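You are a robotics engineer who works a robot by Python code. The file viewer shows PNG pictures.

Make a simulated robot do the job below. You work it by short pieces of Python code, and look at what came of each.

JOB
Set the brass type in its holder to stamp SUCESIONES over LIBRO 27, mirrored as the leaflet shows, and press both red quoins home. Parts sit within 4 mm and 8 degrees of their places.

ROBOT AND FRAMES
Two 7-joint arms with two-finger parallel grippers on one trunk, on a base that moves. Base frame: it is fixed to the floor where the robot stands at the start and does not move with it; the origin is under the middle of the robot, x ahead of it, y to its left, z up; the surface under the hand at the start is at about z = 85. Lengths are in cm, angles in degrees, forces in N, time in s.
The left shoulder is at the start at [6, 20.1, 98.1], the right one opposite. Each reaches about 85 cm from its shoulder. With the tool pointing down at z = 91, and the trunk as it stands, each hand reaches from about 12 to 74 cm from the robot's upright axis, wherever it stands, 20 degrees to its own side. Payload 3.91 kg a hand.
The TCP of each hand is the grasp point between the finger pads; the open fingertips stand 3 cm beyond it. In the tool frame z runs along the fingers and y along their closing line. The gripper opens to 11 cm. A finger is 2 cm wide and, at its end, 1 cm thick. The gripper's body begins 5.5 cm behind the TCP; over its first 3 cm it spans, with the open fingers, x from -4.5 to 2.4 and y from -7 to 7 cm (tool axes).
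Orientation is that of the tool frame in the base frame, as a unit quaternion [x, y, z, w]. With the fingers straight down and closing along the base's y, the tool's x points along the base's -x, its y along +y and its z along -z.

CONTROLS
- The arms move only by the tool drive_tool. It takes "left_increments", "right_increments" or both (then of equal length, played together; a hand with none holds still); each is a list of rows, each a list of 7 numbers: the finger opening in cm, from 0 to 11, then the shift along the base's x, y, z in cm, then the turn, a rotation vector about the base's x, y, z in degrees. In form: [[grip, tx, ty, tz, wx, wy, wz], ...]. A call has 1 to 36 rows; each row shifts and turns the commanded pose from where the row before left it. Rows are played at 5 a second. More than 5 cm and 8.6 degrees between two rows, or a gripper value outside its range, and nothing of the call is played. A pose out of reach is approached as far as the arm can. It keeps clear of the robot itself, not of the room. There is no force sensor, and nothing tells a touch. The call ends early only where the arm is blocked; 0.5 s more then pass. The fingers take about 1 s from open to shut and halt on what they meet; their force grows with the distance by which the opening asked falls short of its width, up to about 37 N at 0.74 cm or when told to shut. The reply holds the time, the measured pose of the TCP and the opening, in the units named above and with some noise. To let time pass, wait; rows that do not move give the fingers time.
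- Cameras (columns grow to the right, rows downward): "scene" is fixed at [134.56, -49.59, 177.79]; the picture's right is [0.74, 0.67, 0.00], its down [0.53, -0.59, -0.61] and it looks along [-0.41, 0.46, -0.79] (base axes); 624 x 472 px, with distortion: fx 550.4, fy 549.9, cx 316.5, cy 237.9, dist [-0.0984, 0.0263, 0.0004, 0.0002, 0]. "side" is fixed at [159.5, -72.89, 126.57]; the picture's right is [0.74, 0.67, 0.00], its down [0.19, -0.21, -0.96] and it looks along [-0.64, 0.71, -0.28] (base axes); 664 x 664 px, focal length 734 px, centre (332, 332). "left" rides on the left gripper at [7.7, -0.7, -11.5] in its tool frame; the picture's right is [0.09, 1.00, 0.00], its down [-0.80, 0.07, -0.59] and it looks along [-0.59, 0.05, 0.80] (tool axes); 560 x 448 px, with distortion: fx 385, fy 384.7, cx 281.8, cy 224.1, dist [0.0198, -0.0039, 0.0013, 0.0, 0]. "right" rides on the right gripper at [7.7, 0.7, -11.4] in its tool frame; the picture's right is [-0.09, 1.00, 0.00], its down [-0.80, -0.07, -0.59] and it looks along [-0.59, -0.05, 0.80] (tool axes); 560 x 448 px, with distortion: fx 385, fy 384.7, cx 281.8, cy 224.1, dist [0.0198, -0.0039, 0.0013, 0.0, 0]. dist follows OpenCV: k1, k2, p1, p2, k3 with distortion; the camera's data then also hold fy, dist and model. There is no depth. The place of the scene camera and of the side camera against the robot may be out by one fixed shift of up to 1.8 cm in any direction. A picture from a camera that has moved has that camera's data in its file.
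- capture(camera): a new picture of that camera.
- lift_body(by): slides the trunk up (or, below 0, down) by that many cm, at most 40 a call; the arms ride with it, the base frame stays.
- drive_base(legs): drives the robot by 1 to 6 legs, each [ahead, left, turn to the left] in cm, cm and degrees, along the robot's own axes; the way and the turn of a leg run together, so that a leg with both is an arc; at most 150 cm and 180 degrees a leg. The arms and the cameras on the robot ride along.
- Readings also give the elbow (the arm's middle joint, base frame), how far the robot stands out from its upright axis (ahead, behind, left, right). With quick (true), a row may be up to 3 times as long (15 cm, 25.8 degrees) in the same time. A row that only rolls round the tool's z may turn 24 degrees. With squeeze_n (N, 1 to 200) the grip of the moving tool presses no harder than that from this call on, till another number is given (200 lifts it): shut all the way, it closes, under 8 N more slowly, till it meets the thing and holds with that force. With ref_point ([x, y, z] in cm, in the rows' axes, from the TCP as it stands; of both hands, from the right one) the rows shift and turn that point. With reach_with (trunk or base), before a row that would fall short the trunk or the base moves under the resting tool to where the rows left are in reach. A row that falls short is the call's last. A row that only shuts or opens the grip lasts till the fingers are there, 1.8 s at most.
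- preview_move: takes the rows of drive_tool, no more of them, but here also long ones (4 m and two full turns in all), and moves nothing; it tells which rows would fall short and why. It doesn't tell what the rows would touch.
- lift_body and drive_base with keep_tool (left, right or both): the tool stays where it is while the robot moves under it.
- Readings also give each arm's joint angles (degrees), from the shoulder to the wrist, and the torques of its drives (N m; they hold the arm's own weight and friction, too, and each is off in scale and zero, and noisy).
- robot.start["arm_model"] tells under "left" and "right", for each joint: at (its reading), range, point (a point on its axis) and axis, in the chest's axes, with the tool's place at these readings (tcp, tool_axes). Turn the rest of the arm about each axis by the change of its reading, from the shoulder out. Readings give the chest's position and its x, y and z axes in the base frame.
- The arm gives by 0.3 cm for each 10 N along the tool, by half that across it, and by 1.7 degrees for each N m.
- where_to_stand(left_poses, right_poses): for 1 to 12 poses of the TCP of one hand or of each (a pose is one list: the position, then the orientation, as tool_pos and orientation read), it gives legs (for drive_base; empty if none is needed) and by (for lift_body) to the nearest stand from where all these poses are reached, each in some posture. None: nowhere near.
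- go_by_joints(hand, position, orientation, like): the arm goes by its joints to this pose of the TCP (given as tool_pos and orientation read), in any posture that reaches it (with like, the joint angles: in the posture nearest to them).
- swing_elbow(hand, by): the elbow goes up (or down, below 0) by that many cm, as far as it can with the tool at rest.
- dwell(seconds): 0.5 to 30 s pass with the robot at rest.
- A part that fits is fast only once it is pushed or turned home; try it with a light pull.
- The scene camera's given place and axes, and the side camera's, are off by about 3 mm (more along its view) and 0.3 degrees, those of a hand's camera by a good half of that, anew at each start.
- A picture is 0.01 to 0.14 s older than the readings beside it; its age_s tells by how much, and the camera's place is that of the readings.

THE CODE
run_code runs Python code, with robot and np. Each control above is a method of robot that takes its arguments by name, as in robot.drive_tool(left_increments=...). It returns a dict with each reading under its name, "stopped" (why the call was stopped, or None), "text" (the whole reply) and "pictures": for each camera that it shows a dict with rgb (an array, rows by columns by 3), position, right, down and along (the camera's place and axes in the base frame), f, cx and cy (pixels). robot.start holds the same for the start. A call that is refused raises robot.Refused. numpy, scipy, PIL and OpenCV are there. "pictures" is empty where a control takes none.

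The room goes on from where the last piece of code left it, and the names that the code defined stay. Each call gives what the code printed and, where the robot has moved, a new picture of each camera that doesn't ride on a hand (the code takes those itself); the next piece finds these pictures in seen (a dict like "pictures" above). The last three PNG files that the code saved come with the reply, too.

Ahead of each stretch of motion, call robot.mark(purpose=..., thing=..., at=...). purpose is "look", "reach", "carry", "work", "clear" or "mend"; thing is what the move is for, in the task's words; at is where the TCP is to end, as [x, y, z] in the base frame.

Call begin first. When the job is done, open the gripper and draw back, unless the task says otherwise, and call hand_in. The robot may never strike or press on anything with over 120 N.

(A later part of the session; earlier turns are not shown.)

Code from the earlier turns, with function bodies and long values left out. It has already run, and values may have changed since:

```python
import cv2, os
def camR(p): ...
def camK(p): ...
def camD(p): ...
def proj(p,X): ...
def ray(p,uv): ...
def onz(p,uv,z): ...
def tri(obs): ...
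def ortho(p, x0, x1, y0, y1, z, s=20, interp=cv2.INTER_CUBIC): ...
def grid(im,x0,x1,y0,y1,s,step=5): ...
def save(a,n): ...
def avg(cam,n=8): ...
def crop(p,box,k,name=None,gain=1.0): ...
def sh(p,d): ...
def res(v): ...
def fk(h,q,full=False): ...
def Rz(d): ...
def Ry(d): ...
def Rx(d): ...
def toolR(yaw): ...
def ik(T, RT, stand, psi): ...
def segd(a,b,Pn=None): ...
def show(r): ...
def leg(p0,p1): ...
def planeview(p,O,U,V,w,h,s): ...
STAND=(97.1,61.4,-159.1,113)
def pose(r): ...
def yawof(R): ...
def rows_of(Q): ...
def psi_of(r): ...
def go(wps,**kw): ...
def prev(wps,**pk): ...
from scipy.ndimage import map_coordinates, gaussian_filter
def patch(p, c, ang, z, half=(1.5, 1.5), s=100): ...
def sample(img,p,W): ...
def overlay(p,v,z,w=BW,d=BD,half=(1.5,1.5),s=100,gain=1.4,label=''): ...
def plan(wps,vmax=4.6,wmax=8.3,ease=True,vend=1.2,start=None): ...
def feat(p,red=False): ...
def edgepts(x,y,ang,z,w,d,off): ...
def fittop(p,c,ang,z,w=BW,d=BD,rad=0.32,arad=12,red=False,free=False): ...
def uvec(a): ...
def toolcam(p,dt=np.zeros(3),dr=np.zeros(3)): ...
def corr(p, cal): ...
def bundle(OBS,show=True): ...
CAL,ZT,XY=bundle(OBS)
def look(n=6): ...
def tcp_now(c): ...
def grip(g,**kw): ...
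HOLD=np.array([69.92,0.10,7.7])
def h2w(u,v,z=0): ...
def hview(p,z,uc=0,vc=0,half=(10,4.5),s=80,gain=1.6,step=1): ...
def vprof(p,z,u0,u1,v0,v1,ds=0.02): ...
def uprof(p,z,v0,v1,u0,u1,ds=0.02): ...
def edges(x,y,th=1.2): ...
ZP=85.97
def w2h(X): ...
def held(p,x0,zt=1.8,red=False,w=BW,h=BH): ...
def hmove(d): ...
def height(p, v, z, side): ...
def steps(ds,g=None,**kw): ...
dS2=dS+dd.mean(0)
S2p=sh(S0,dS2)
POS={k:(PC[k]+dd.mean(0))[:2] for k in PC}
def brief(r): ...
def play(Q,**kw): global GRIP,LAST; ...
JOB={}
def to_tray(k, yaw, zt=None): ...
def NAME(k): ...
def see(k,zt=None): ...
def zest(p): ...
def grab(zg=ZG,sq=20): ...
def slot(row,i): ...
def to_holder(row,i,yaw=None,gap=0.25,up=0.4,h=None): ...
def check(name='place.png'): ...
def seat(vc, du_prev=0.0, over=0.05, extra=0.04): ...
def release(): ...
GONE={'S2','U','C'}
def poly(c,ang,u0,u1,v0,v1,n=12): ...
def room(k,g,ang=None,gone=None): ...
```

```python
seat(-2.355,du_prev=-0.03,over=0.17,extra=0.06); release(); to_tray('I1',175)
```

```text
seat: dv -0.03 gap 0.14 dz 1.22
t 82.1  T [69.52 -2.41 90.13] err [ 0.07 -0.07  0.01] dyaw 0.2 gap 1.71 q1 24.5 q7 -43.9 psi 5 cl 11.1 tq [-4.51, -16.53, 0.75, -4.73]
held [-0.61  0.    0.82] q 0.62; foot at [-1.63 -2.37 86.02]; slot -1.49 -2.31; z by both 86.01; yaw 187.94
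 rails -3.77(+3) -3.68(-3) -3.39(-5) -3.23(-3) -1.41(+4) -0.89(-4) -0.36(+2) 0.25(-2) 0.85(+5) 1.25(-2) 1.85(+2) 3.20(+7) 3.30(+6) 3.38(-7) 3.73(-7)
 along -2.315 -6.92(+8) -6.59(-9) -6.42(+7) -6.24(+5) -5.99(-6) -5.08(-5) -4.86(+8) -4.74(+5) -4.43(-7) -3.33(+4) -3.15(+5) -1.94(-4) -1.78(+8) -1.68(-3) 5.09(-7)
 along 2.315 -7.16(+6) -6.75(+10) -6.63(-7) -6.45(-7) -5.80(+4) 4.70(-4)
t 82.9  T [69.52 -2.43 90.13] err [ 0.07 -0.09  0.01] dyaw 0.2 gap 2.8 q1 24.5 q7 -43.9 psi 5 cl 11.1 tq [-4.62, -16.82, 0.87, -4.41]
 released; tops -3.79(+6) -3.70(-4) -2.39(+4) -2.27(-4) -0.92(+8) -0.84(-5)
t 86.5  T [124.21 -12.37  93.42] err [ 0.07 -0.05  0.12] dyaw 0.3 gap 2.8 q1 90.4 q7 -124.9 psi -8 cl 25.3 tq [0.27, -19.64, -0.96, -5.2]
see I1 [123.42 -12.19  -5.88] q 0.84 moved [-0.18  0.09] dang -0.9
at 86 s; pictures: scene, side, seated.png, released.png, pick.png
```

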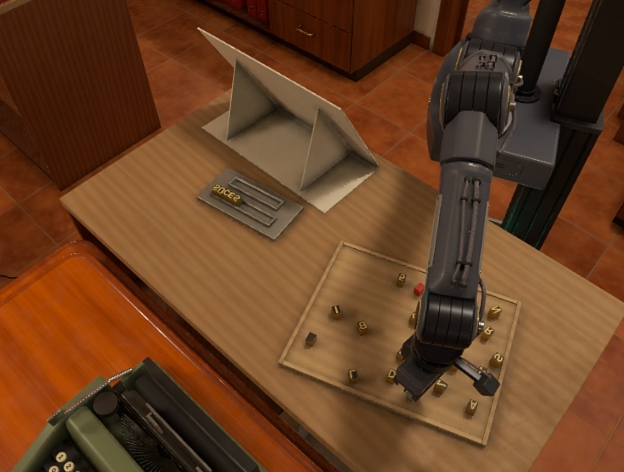

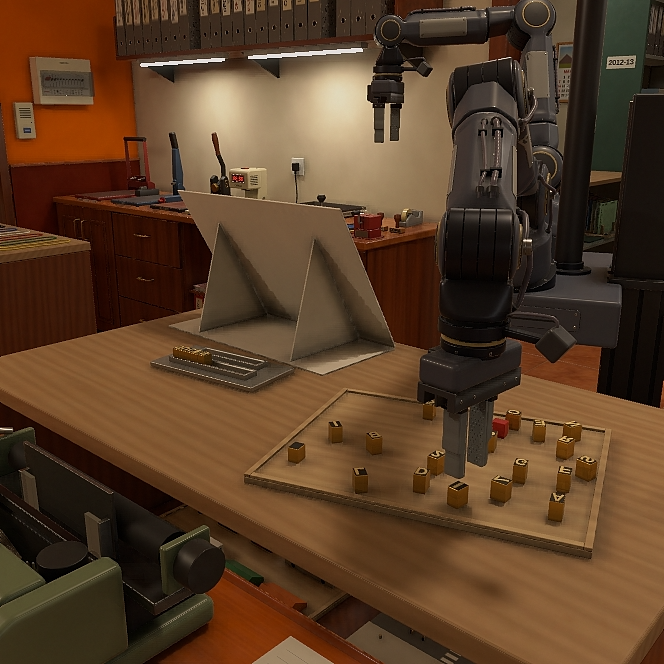

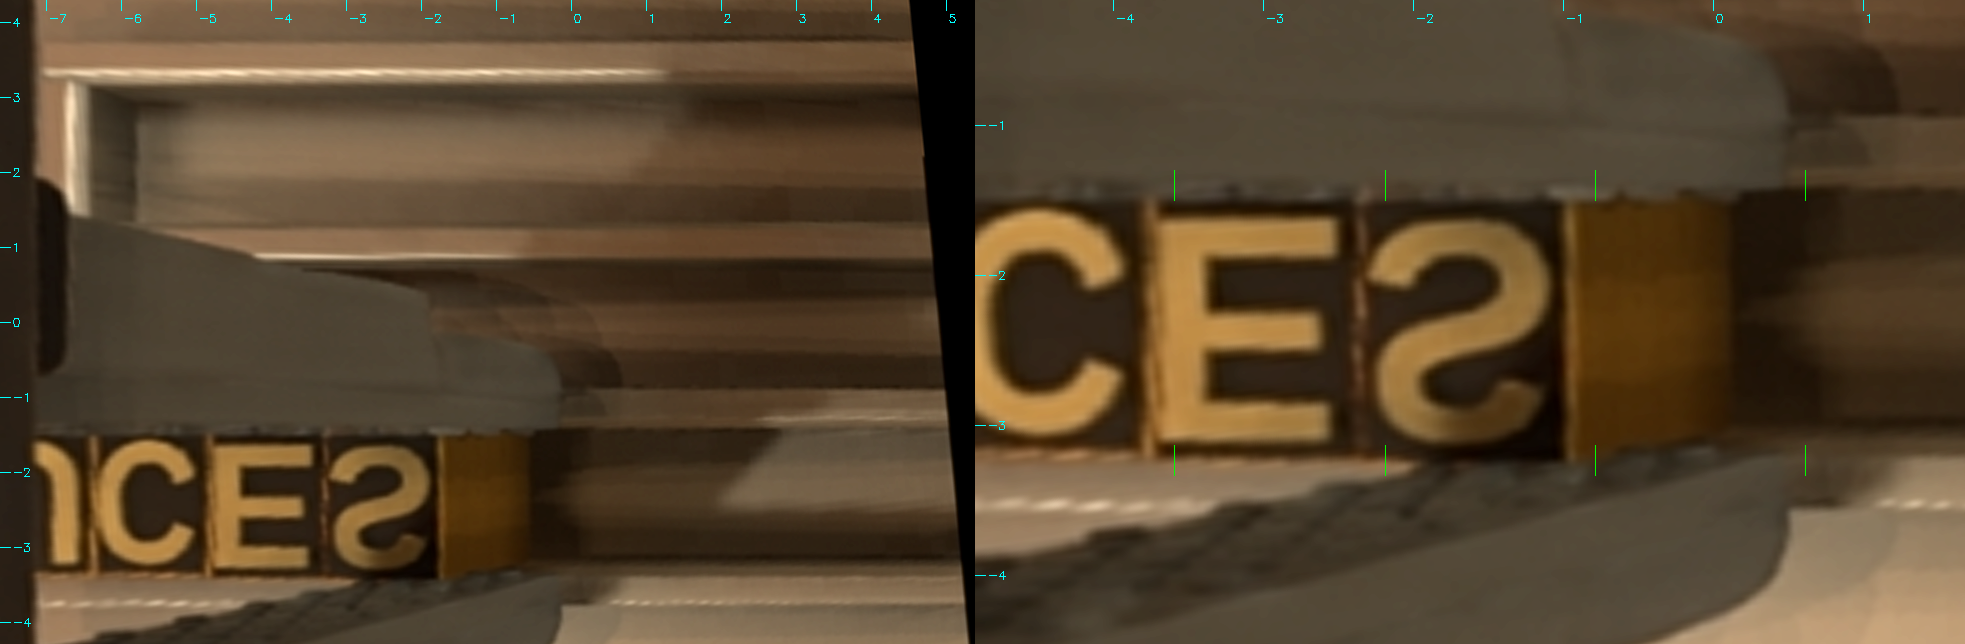

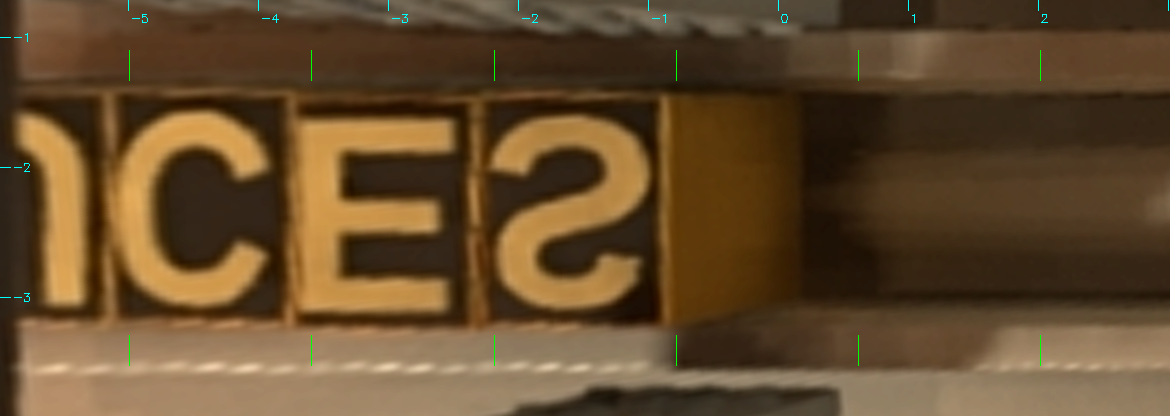

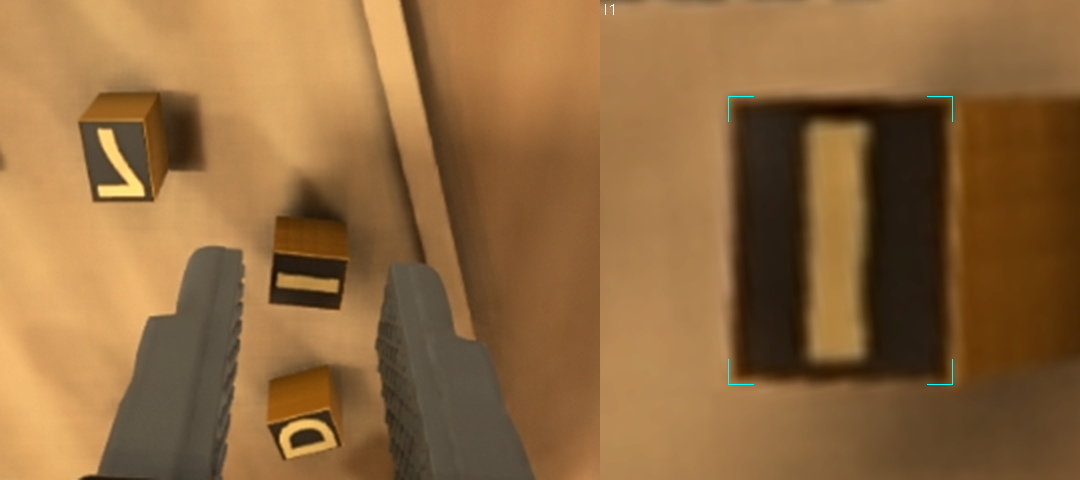

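```python
def holder_shift():
    p=sh(avg('scene',6),dS2); o=[]
    for (uc,vc,half) in ((10,-1,(2.2,5.5)),):
        a=cv2.cvtColor(patch(S2p,h2w(uc,vc)[:2],HOLD[2],ZP,half,20),cv2.COLOR_RGB2GRAY).astype(np.float32)
        b=cv2.cvtColor(patch(p,h2w(uc,vc)[:2],HOLD[2],ZP,half,20),cv2.COLOR_RGB2GRAY).astype(np.float32)
        a=a-gaussian_filter(a,8); b=b-gaussian_filter(b,8)
        cc,M=cv2.findTransformECC(a,b,np.eye(2,3,dtype=np.float32),cv2.MOTION_TRANSLATION); o.append((round(cc,2),M[0,2]/20,-M[1,2]/20))
    print('holder shift (u,v)',np.array(o))
holder_shift()
grab(); GONE.add('I1'); to_holder(0,5,gap=0.25)
```

```text
holder shift (u,v) [[ 0.97 -0.02 -0.  ]]
t 87.5  T [124.02 -12.35  89.92] err [ 0.15 -0.08  0.05] dyaw 0.4 gap 2.8 q1 90.3 q7 -125.4 psi -10 cl 24.7 tq [0.2, -19.28, -0.26, -5.72]
t 88.5  T [124.07 -12.34  89.91] err [ 0.2  -0.07  0.04] dyaw -0.1 gap 1.72 q1 90.6 q7 -126.1 psi -8 cl 24.9 tq [0.54, -19.45, -0.18, -5.7]
grabbed: top at tool z 1.96 gap 1.72
in hand [-0.57 -0.    0.42] 0.85
t 92.1  T [71.31 -2.3  91.56] err [ 0.23 -0.22  0.2 ] dyaw -0.1 gap 1.72 q1 24.4 q7 -45.7 psi 4 cl 11.7 tq [-4.11, -16.22, 0.97, -4.26]
held [-0.56  0.    0.37] q 0.73; foot at [ 0.3  -2.54 87.34]; slot -0.09 -2.31; z by both 87.37; yaw 187.69
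 rails -3.81(+5) -3.43(-6) -3.27(-4) -2.60(+3) -2.47(+2) -1.98(-2) -1.84(-2) -1.45(+3) -0.93(-5) -0.37(+2) 0.17(-2) 0.80(+7) 1.28(-3) 1.83(+2) 3.15(+7) 3.25(+7) 3.33(-7) 3.69(-7) 4.18(+2)
 along -2.315 -6.55(+7) -6.40(-6) -6.24(+5) -6.08(+5) -5.80(-6) -4.91(-4) -4.71(+7) -4.59(+6) -4.27(-7) -3.19(+5) -3.08(-3) -2.92(+4) -2.20(-3) -1.65(+7) -1.25(-7) -0.59(+8) -0.49(-4) 6.80(-7)
 along 2.315 -6.54(+10) -6.40(-4) -6.24(-5) -5.56(+4) 6.41(-4)
at 92 s; pictures: scene, side, place.png
```

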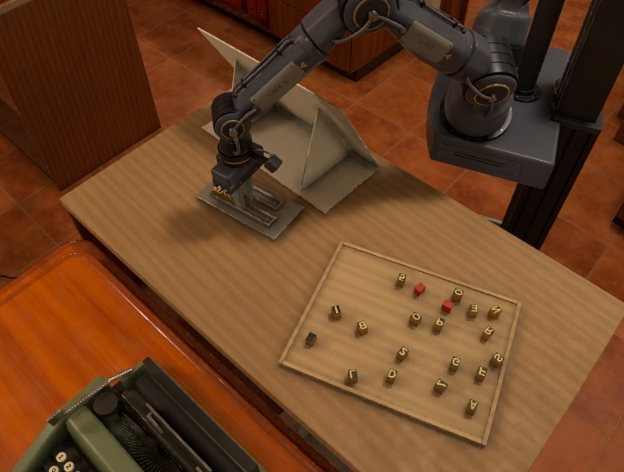

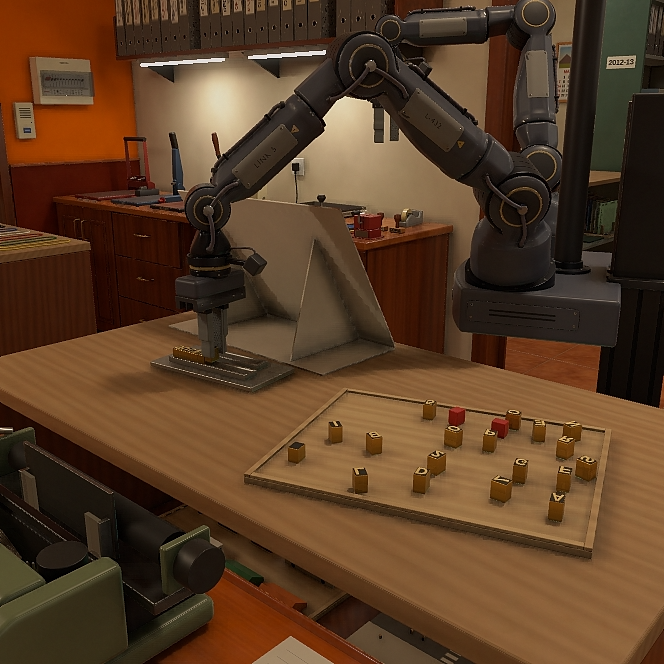

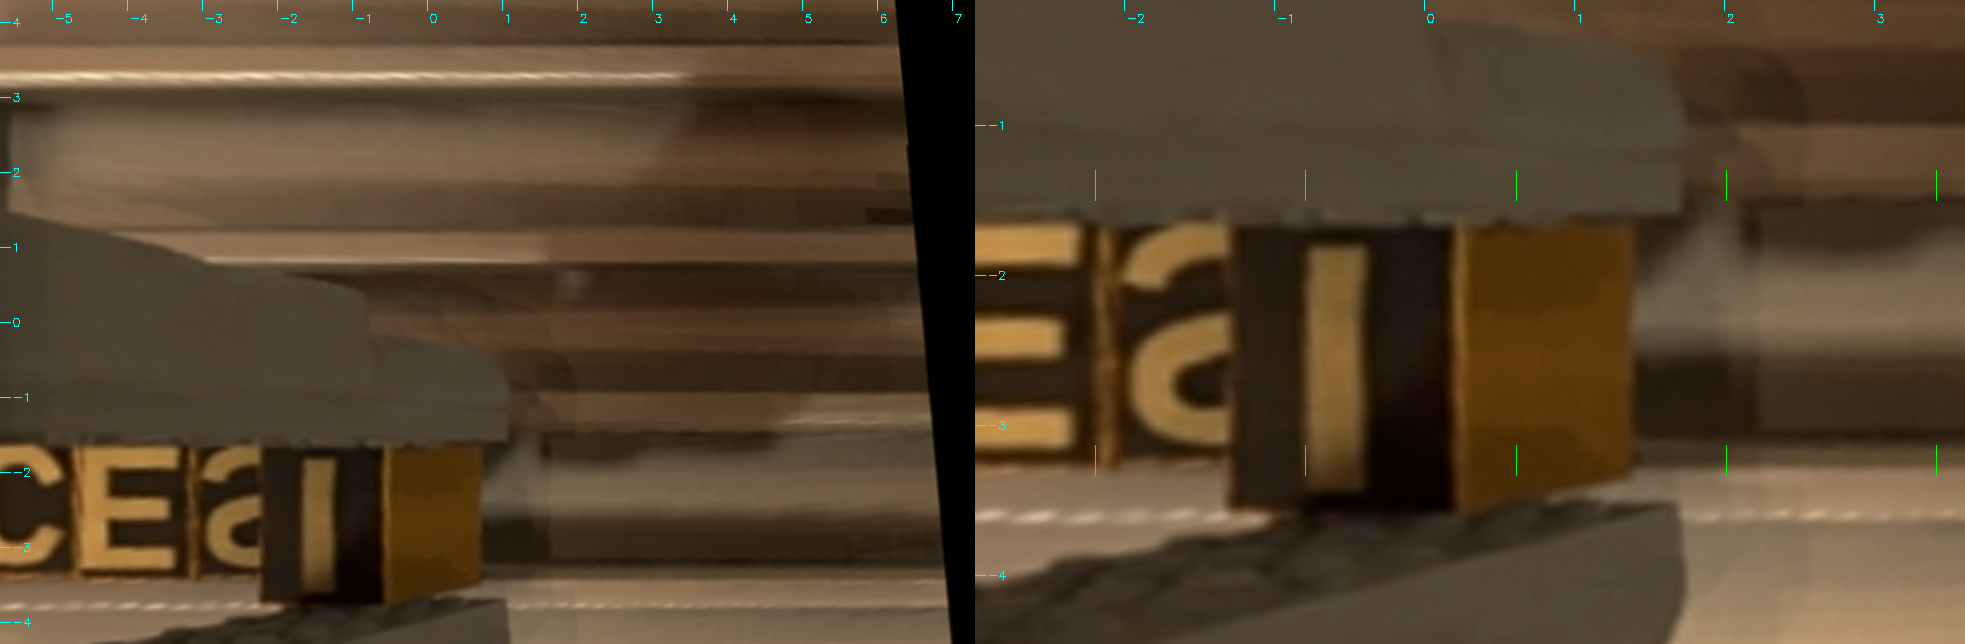

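```python
seat(-2.365,du_prev=0.09,over=0.17,extra=0.05); release(); to_tray('O2',269)
```

```text
seat: dv 0.18 gap 0.30 dz 1.45
t 93.8  T [70.77 -2.11 90.13] err [ 0.18 -0.14  0.21] dyaw 0.2 gap 1.72 q1 24.4 q7 -45.0 psi 4 cl 10.9 tq [-6.03, -13.57, 2.16, -3.9]
held [-0.56 -0.    0.41] q 0.74; foot at [-0.04 -2.3  85.9 ]; slot -0.09 -2.31; z by both 85.93; yaw 187.78
 rails -3.76(+5) -3.68(-3) -3.38(-6) -3.22(-4) -1.40(+3) -0.89(-4) -0.37(+2) 0.25(-2) 0.85(+7) 1.32(-3) 1.85(+2) 3.19(+6) 3.29(+5) 3.37(-6) 3.73(-7) 4.18(+2)
 along -2.315 -5.01(-4) -4.77(+9) -4.35(-6) -3.25(+7) -3.14(-5) -3.02(+5) -1.85(-5) -1.68(+8) -1.58(-7) -1.09(+9) -0.73(-8) -0.13(+8) -0.03(-3) 6.63(-7)
 along 2.315 -5.51(+5) 6.24(-4)
t 94.7  T [70.62 -1.89 90.  ] err [0.03 0.08 0.08] dyaw 0.2 gap 2.81 q1 24.2 q7 -44.8 psi 4 cl 10.7 tq [-3.97, -16.12, 0.97, -4.79]
 released; tops -2.41(+2) -2.32(-5) -0.99(+5) -0.90(-8) 0.44(+10) 0.53(-5)
t 97.9  T [115.3    0.25  93.38] err [ 0.13 -0.16  0.08] dyaw 0.3 gap 2.81 q1 67.2 q7 -40.5 psi -15 cl 26.0 tq [-0.25, -14.2, -1.61, -3.57]
see O2 [115.08  -0.16  89.5 ] q 0.73 moved [-0.08 -0.02] dang 0.5
at 98 s; pictures: scene, side, seated.png, released.png, pick.png
```

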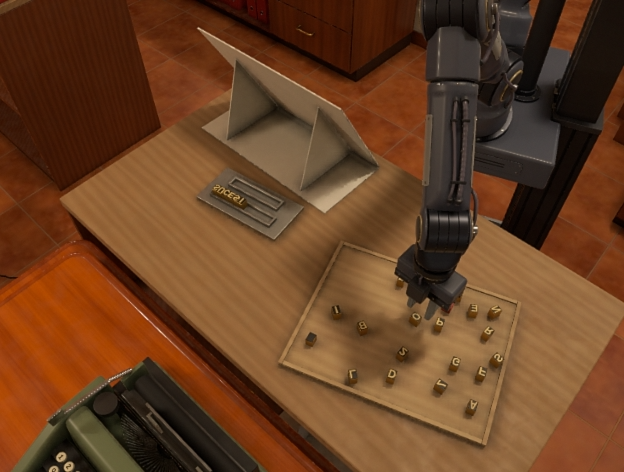

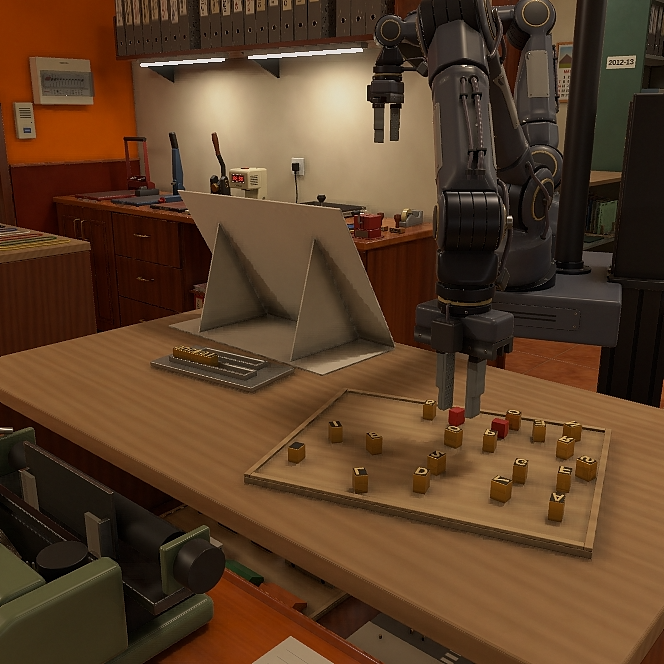

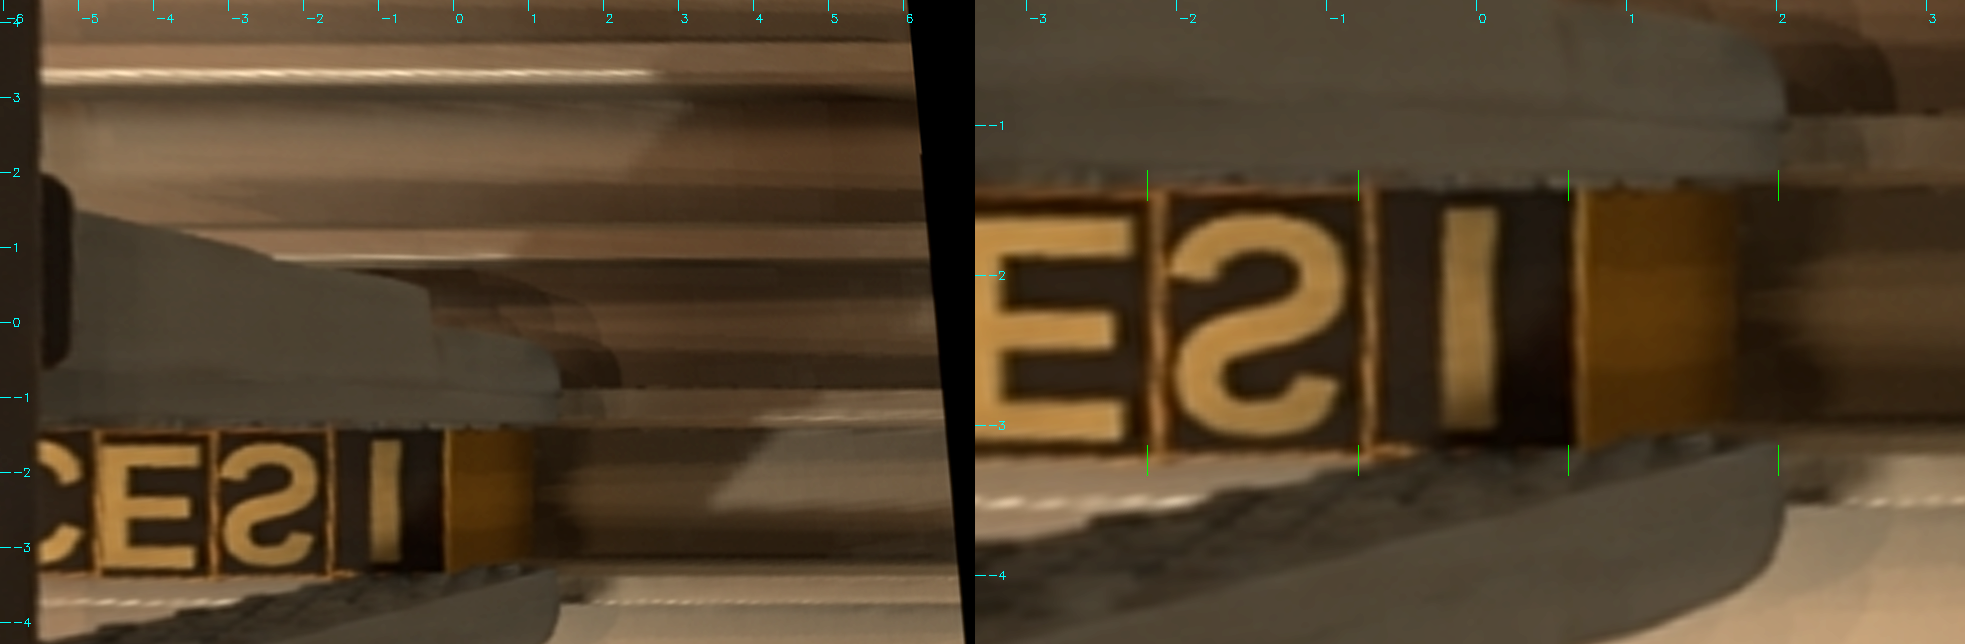

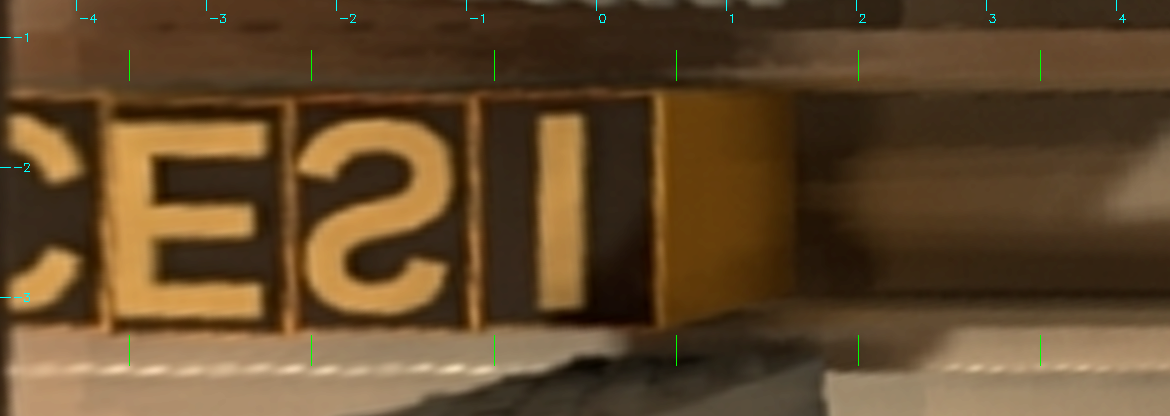

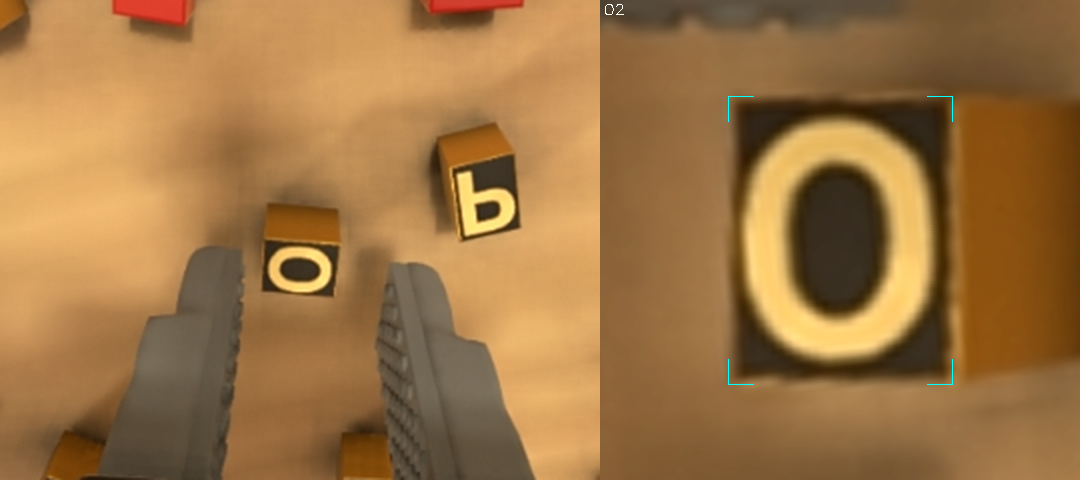

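```python
grab(); GONE.add('O2'); to_holder(0,6,gap=0.27)
```

```text
t 98.9  T [115.1    0.42  89.95] err [ 0.16 -0.06  0.06] dyaw 0.3 gap 2.81 q1 69.2 q7 -42.1 psi -15 cl 25.0 tq [0.21, -14.87, -1.24, -3.47]
t 100.1  T [115.     0.49  89.87] err [ 0.06  0.01 -0.02] dyaw 0.2 gap 1.73 q1 68.8 q7 -41.6 psi -16 cl 24.8 tq [-0.33, -13.89, -1.45, -3.8]
grabbed: top at tool z 1.98 gap 1.73
in hand [-0.57  0.    0.34] 0.78
t 103.5  T [72.43 -1.93 91.34] err [-0.07 -0.04 -0.04] dyaw 0.2 gap 1.73 q1 24.6 q7 -46.5 psi 4 cl 11.4 tq [-3.77, -16.39, 1.09, -4.47]
held [-0.57  0.    0.62] q 0.75; foot at [ 1.41 -2.36 87.21]; slot 1.31 -2.31; z by both 87.18; yaw 187.95
 rails -3.82(+6) -3.44(-8) -3.28(-4) -2.59(+3) -2.48(+3) -1.80(-2) -1.45(+4) -0.94(-6) 0.18(-2) 0.80(+7) 1.21(-3) 1.26(-3) 1.84(+3) 3.16(+7) 3.26(+7) 3.34(-7) 3.70(-8) 4.20(+2)
 along -2.315 -5.35(+4) -5.18(-3) -4.97(+8) -4.56(-6) -3.65(-3) -3.47(+7) -3.37(-5) -3.24(+5) -2.09(-6) -1.93(+7) -1.82(-7) -1.34(+9) -1.03(-6) -0.91(+4) -0.64(-6) 0.11(+3) 0.48(-5) 0.61(+8) 0.71(-3) 7.78(+5) 7.83(+4) 7.97(-9)
 along 2.315 -5.37(+3) 6.36(+5) 6.44(+3) 6.83(-6) 7.53(-5)
at 104 s; pictures: scene, side, place.png
```

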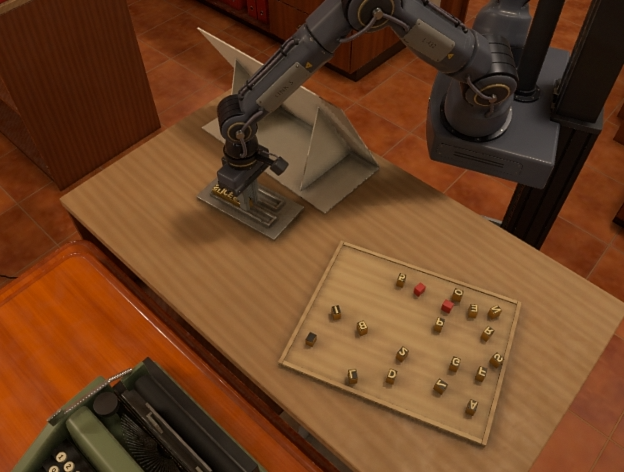

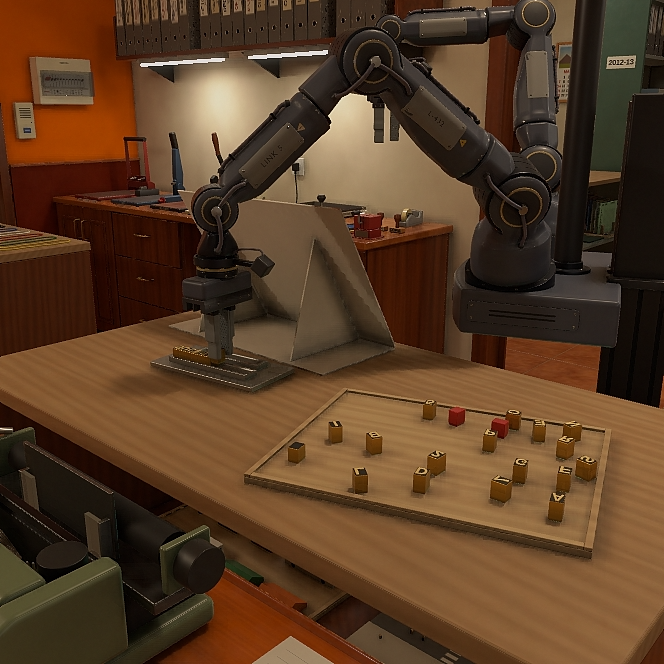

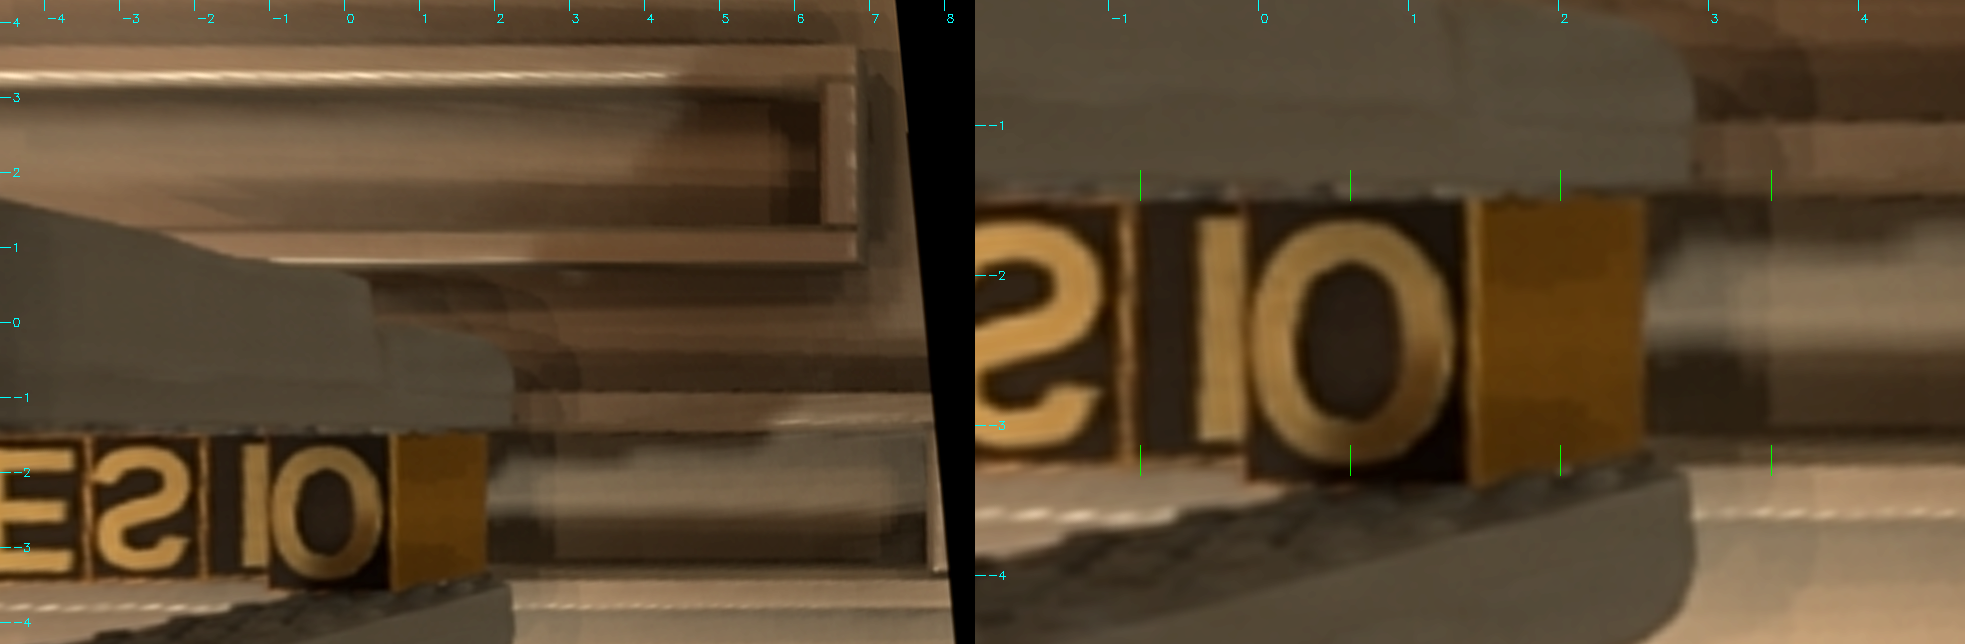

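```python
seat(-2.38,du_prev=-0.07,over=0.15,extra=0.05); release()
for ps in (-25,-10,5): print(ik(np.r_[POS['N'],90],toolR(160),STAND,ps)[0])
to_tray('N',160)
```

```text
seat: dv -0.02 gap 0.17 dz 1.26
t 105.1  T [72.2  -2.09 90.06] err [ 0.02 -0.14 -0.06] dyaw 0.3 gap 1.73 q1 25.2 q7 -46.5 psi 4 cl 11.0 tq [-4.55, -15.84, 0.66, -4.54]
held [-0.55  0.    0.59] q 0.70; foot at [ 1.38 -2.34 85.94]; slot 1.31 -2.31; z by both 85.91; yaw 188.08
 rails -3.74(+4) -3.65(-2) -3.36(-5) -3.19(-4) -1.37(+4) -0.86(-5) -0.33(+2) 0.29(-2) 0.89(+6) 1.29(-3) 1.35(-2) 1.88(+2) 3.23(+7) 3.34(+5) 3.42(-6) 3.78(-7)
 along -2.315 -4.17(+4) -3.38(+5) -3.17(+4) -2.90(-3) -2.35(+3) -2.02(-7) -1.84(+6) -1.73(-6) -1.26(+11) -0.89(-10) -0.28(+7) -0.20(-3) -0.10(+5) 0.15(-6) 0.82(+4) 1.17(-5) 1.28(+9) 1.38(-4) 7.92(+6) 8.07(-7)
 along 2.315 -4.18(+6) 6.50(+6) 6.59(+3) 6.97(-7) 7.63(-4)
t 105.8  T [72.2  -2.12 90.06] err [ 0.02 -0.17 -0.06] dyaw 0.3 gap 2.8 q1 25.2 q7 -46.5 psi 5 cl 10.9 tq [-4.06, -16.03, 0.93, -4.21]
 released; tops -0.78(+9) -0.69(-8) 0.63(+6) 0.72(-7) 2.04(+8) 2.14(-3)
[ 85.16  30.03 -35.55 104.12  42.11  38.98 174.23]
[ 107.84   25.98   -5.59  104.12   18.71   32.69 -167.64]
[ 132.51   28.06   26.31  104.12   -9.53   31.69 -144.55]
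t 109.4  T [126.31  10.57  93.46] err [ 0.04 -0.2   0.16] dyaw 0.4 gap 2.8 q1 101.9 q7 -169.4 psi -13 cl 28.3 tq [1.34, -14.29, -1.45, -3.4]
see N [125.45  11.16 -22.01] q 0.69 moved [-0.3   0.21] dang -2.0
at 109 s; pictures: scene, side, seated.png, released.png, pick.png
```

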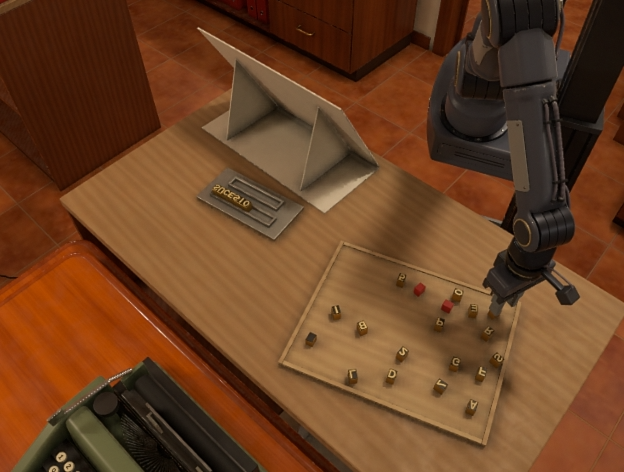

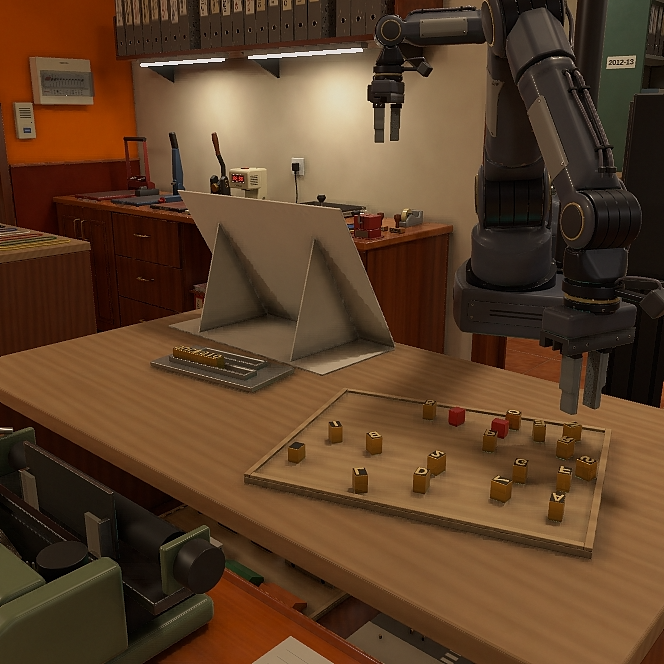

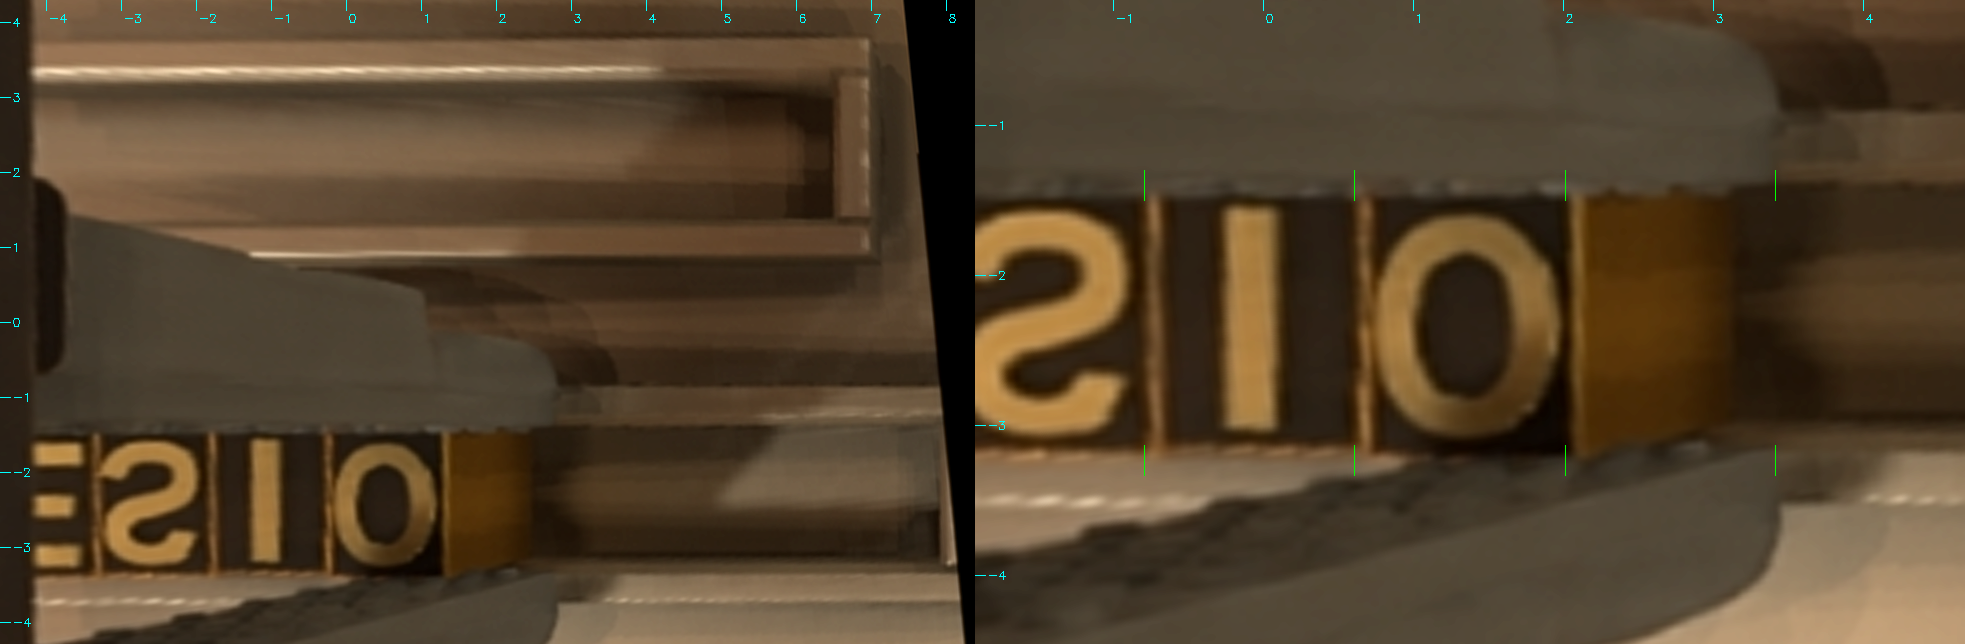

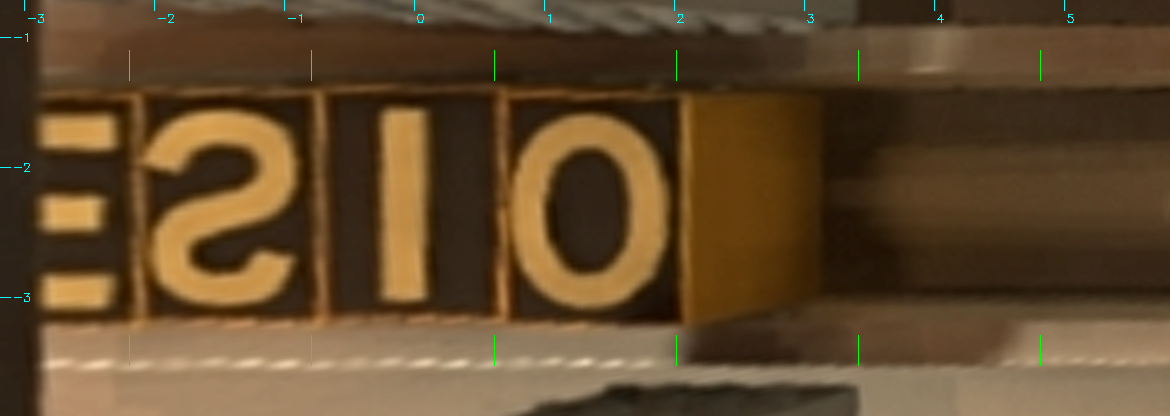

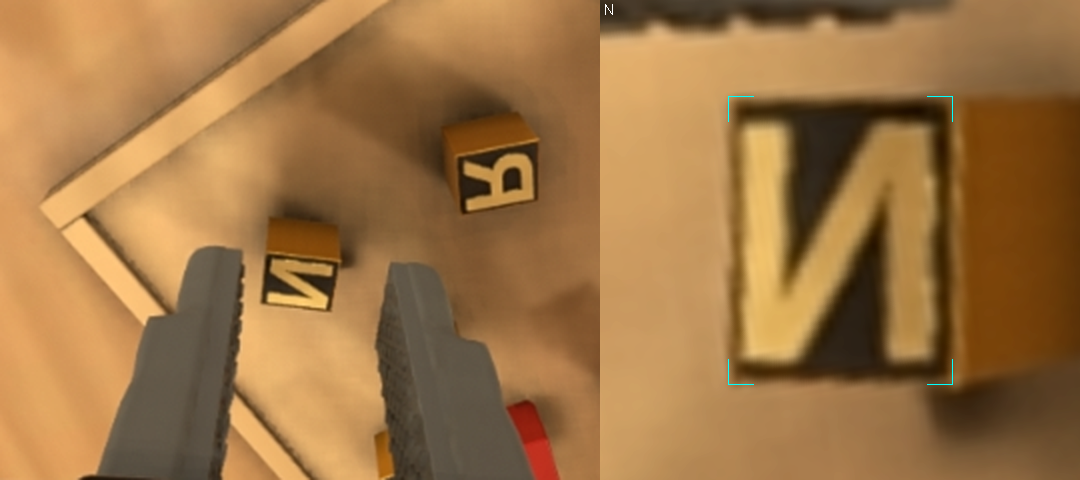

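```python
JOB['v'][2]=-20.3
grab(); GONE.add('N'); to_holder(0,7,gap=0.27)
```

```text
t 110.4  T [125.99  10.87  89.88] err [ 0.05 -0.24  0.07] dyaw 0.3 gap 2.8 q1 105.6 q7 -169.6 psi -11 cl 28.3 tq [1.4, -13.81, -0.85, -3.52]
t 111.5  T [126.04  10.82  89.9 ] err [ 0.1  -0.29  0.09] dyaw 0.3 gap 1.71 q1 105.4 q7 -169.3 psi -11 cl 28.3 tq [1.49, -13.74, -1.22, -3.47]
grabbed: top at tool z 1.94 gap 1.71
in hand [-0.62  0.01  0.14] 0.78
t 115.1  T [73.88 -1.64 91.59] err [-0.05  0.06  0.25] dyaw 0.3 gap 1.71 q1 31.1 q7 -42.3 psi 10 cl 11.8 tq [-3.63, -16.37, 1.58, -4.42]
held [-0.61  0.01 -0.25] q 0.63; foot at [ 3.04 -2.48 87.33]; slot 2.71 -2.31; z by both 87.39; yaw 188.03
 rails -3.87(+5) -3.49(-6) -3.33(-4) -2.65(+3) -2.52(+2) -1.73(-2) -1.50(+3) -1.00(-4) 0.75(+7) 1.13(-4) 1.24(+2) 3.09(+7) 3.20(+5) 3.28(-4) 3.62(-7)
 along -2.315 -3.75(+4) -3.55(-3) -3.39(+5) -3.29(-3) -3.17(+4) -2.02(-5) -1.85(+7) -1.74(-7) -1.28(+11) -0.93(-11) -0.32(+7) -0.14(+5) 0.11(-5) 0.57(+6) 0.88(-9) 1.67(+3) 2.03(-7) 2.15(+7) 7.96(+4) 8.07(+3) 8.43(-9) 9.61(-8)
 along 2.315 -3.75(+4) 6.63(+4) 7.01(-7) 9.18(-5)
at 115 s; pictures: scene, side, place.png
```

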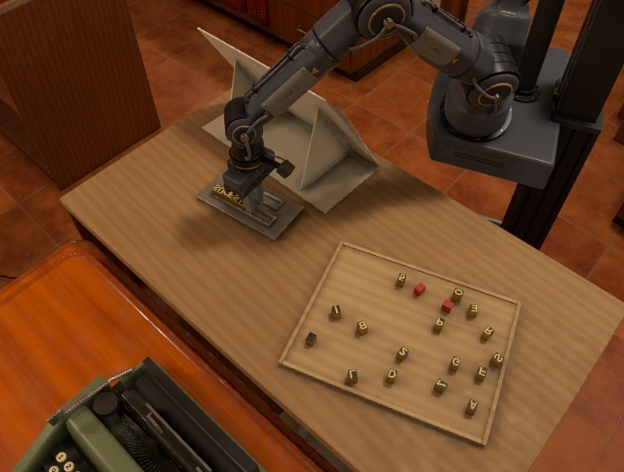

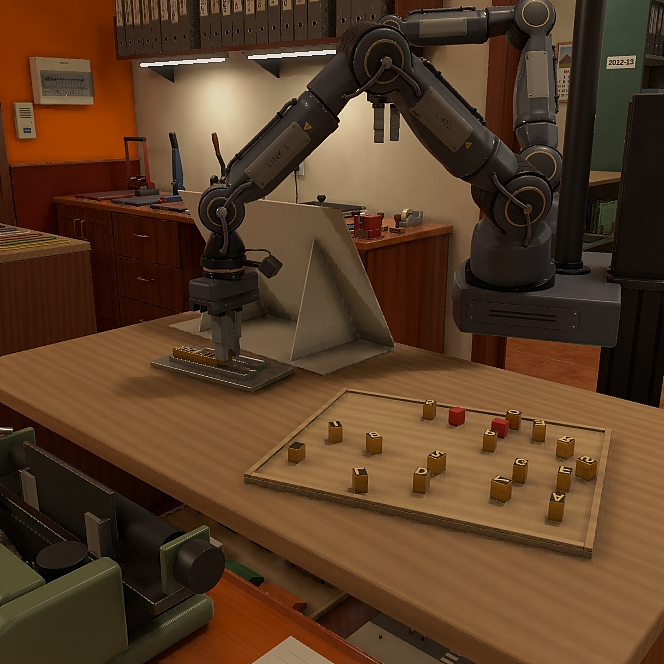

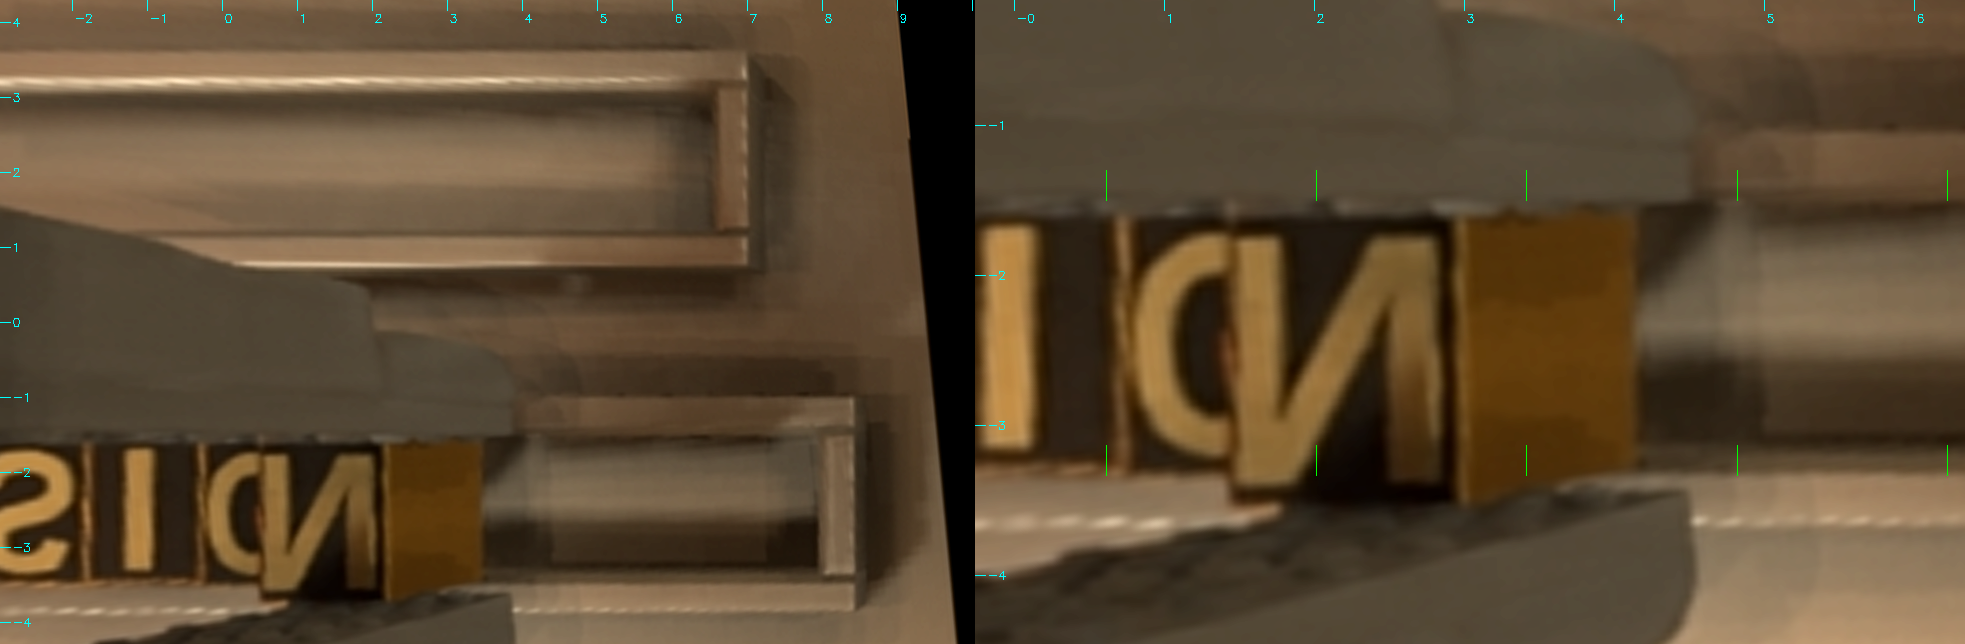

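```python
seat(-2.435,du_prev=0.12,over=0.15,extra=0.03); release(); to_tray('E2',212)
v,f=fittop(JOB['p'],POS['O1'],107,ZT); print('O1',v,f)
```

```text
seat: dv 0.05 gap 0.20 dz 1.45
t 116.7  T [73.59 -1.7  90.09] err [0.02 0.   0.2 ] dyaw 0.2 gap 1.71 q1 31.4 q7 -42.1 psi 9 cl 11.1 tq [-4.29, -16.19, 1.3, -4.2]
held [-0.6   0.01  0.5 ] q 0.57; foot at [ 2.67 -2.33 85.83]; slot 2.71 -2.31; z by both 85.89; yaw 187.96
 rails -3.77(+3) -3.69(-3) -3.40(-3) -3.24(-4) -1.41(+3) -0.90(-3) -0.37(+2) 0.26(-2) 0.84(+8) 1.23(-4) 3.18(+7) 3.30(+5) 3.38(-4) 3.72(-6)
 along -2.315 -2.69(+8) -2.33(-6) -2.15(+6) -2.03(-5) -1.58(+10) -1.21(-11) -0.59(+6) -0.42(+5) -0.16(-6) 0.51(+6) 0.80(-7) 0.96(+5) 1.06(-3) 1.20(+9) 1.48(-8) 2.21(+5) 2.54(-9) 2.64(+7) 2.74(-3) 7.88(+5) 8.26(-10) 9.42(-8)
 along 2.315 -2.70(+6) 6.46(+4) 6.84(-8) 9.01(-4)
t 117.7  T [73.6  -1.72 90.09] err [ 0.03 -0.02  0.2 ] dyaw 0.2 gap 2.81 q1 31.5 q7 -42.1 psi 9 cl 11.1 tq [-3.92, -15.78, 1.27, -4.35]
 released; tops 0.49(+7) 0.60(-6) 1.89(+3) 1.97(-6) 3.39(+8) 3.49(-4)
t 121.1  T [121.94   8.    93.37] err [-0.01 -0.21  0.07] dyaw 0.3 gap 2.81 q1 91.5 q7 -109.2 psi -11 cl 28.2 tq [0.52, -13.77, -1.19, -3.33]
see E2 [122.35   8.59 212.99] q 0.56 moved [-0.06  0.09] dang 1.0
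O1 [118.1    9.6  106.78] 0.304272087070442
at 121 s; pictures: scene, side, seated.png, released.png, pick.png
```

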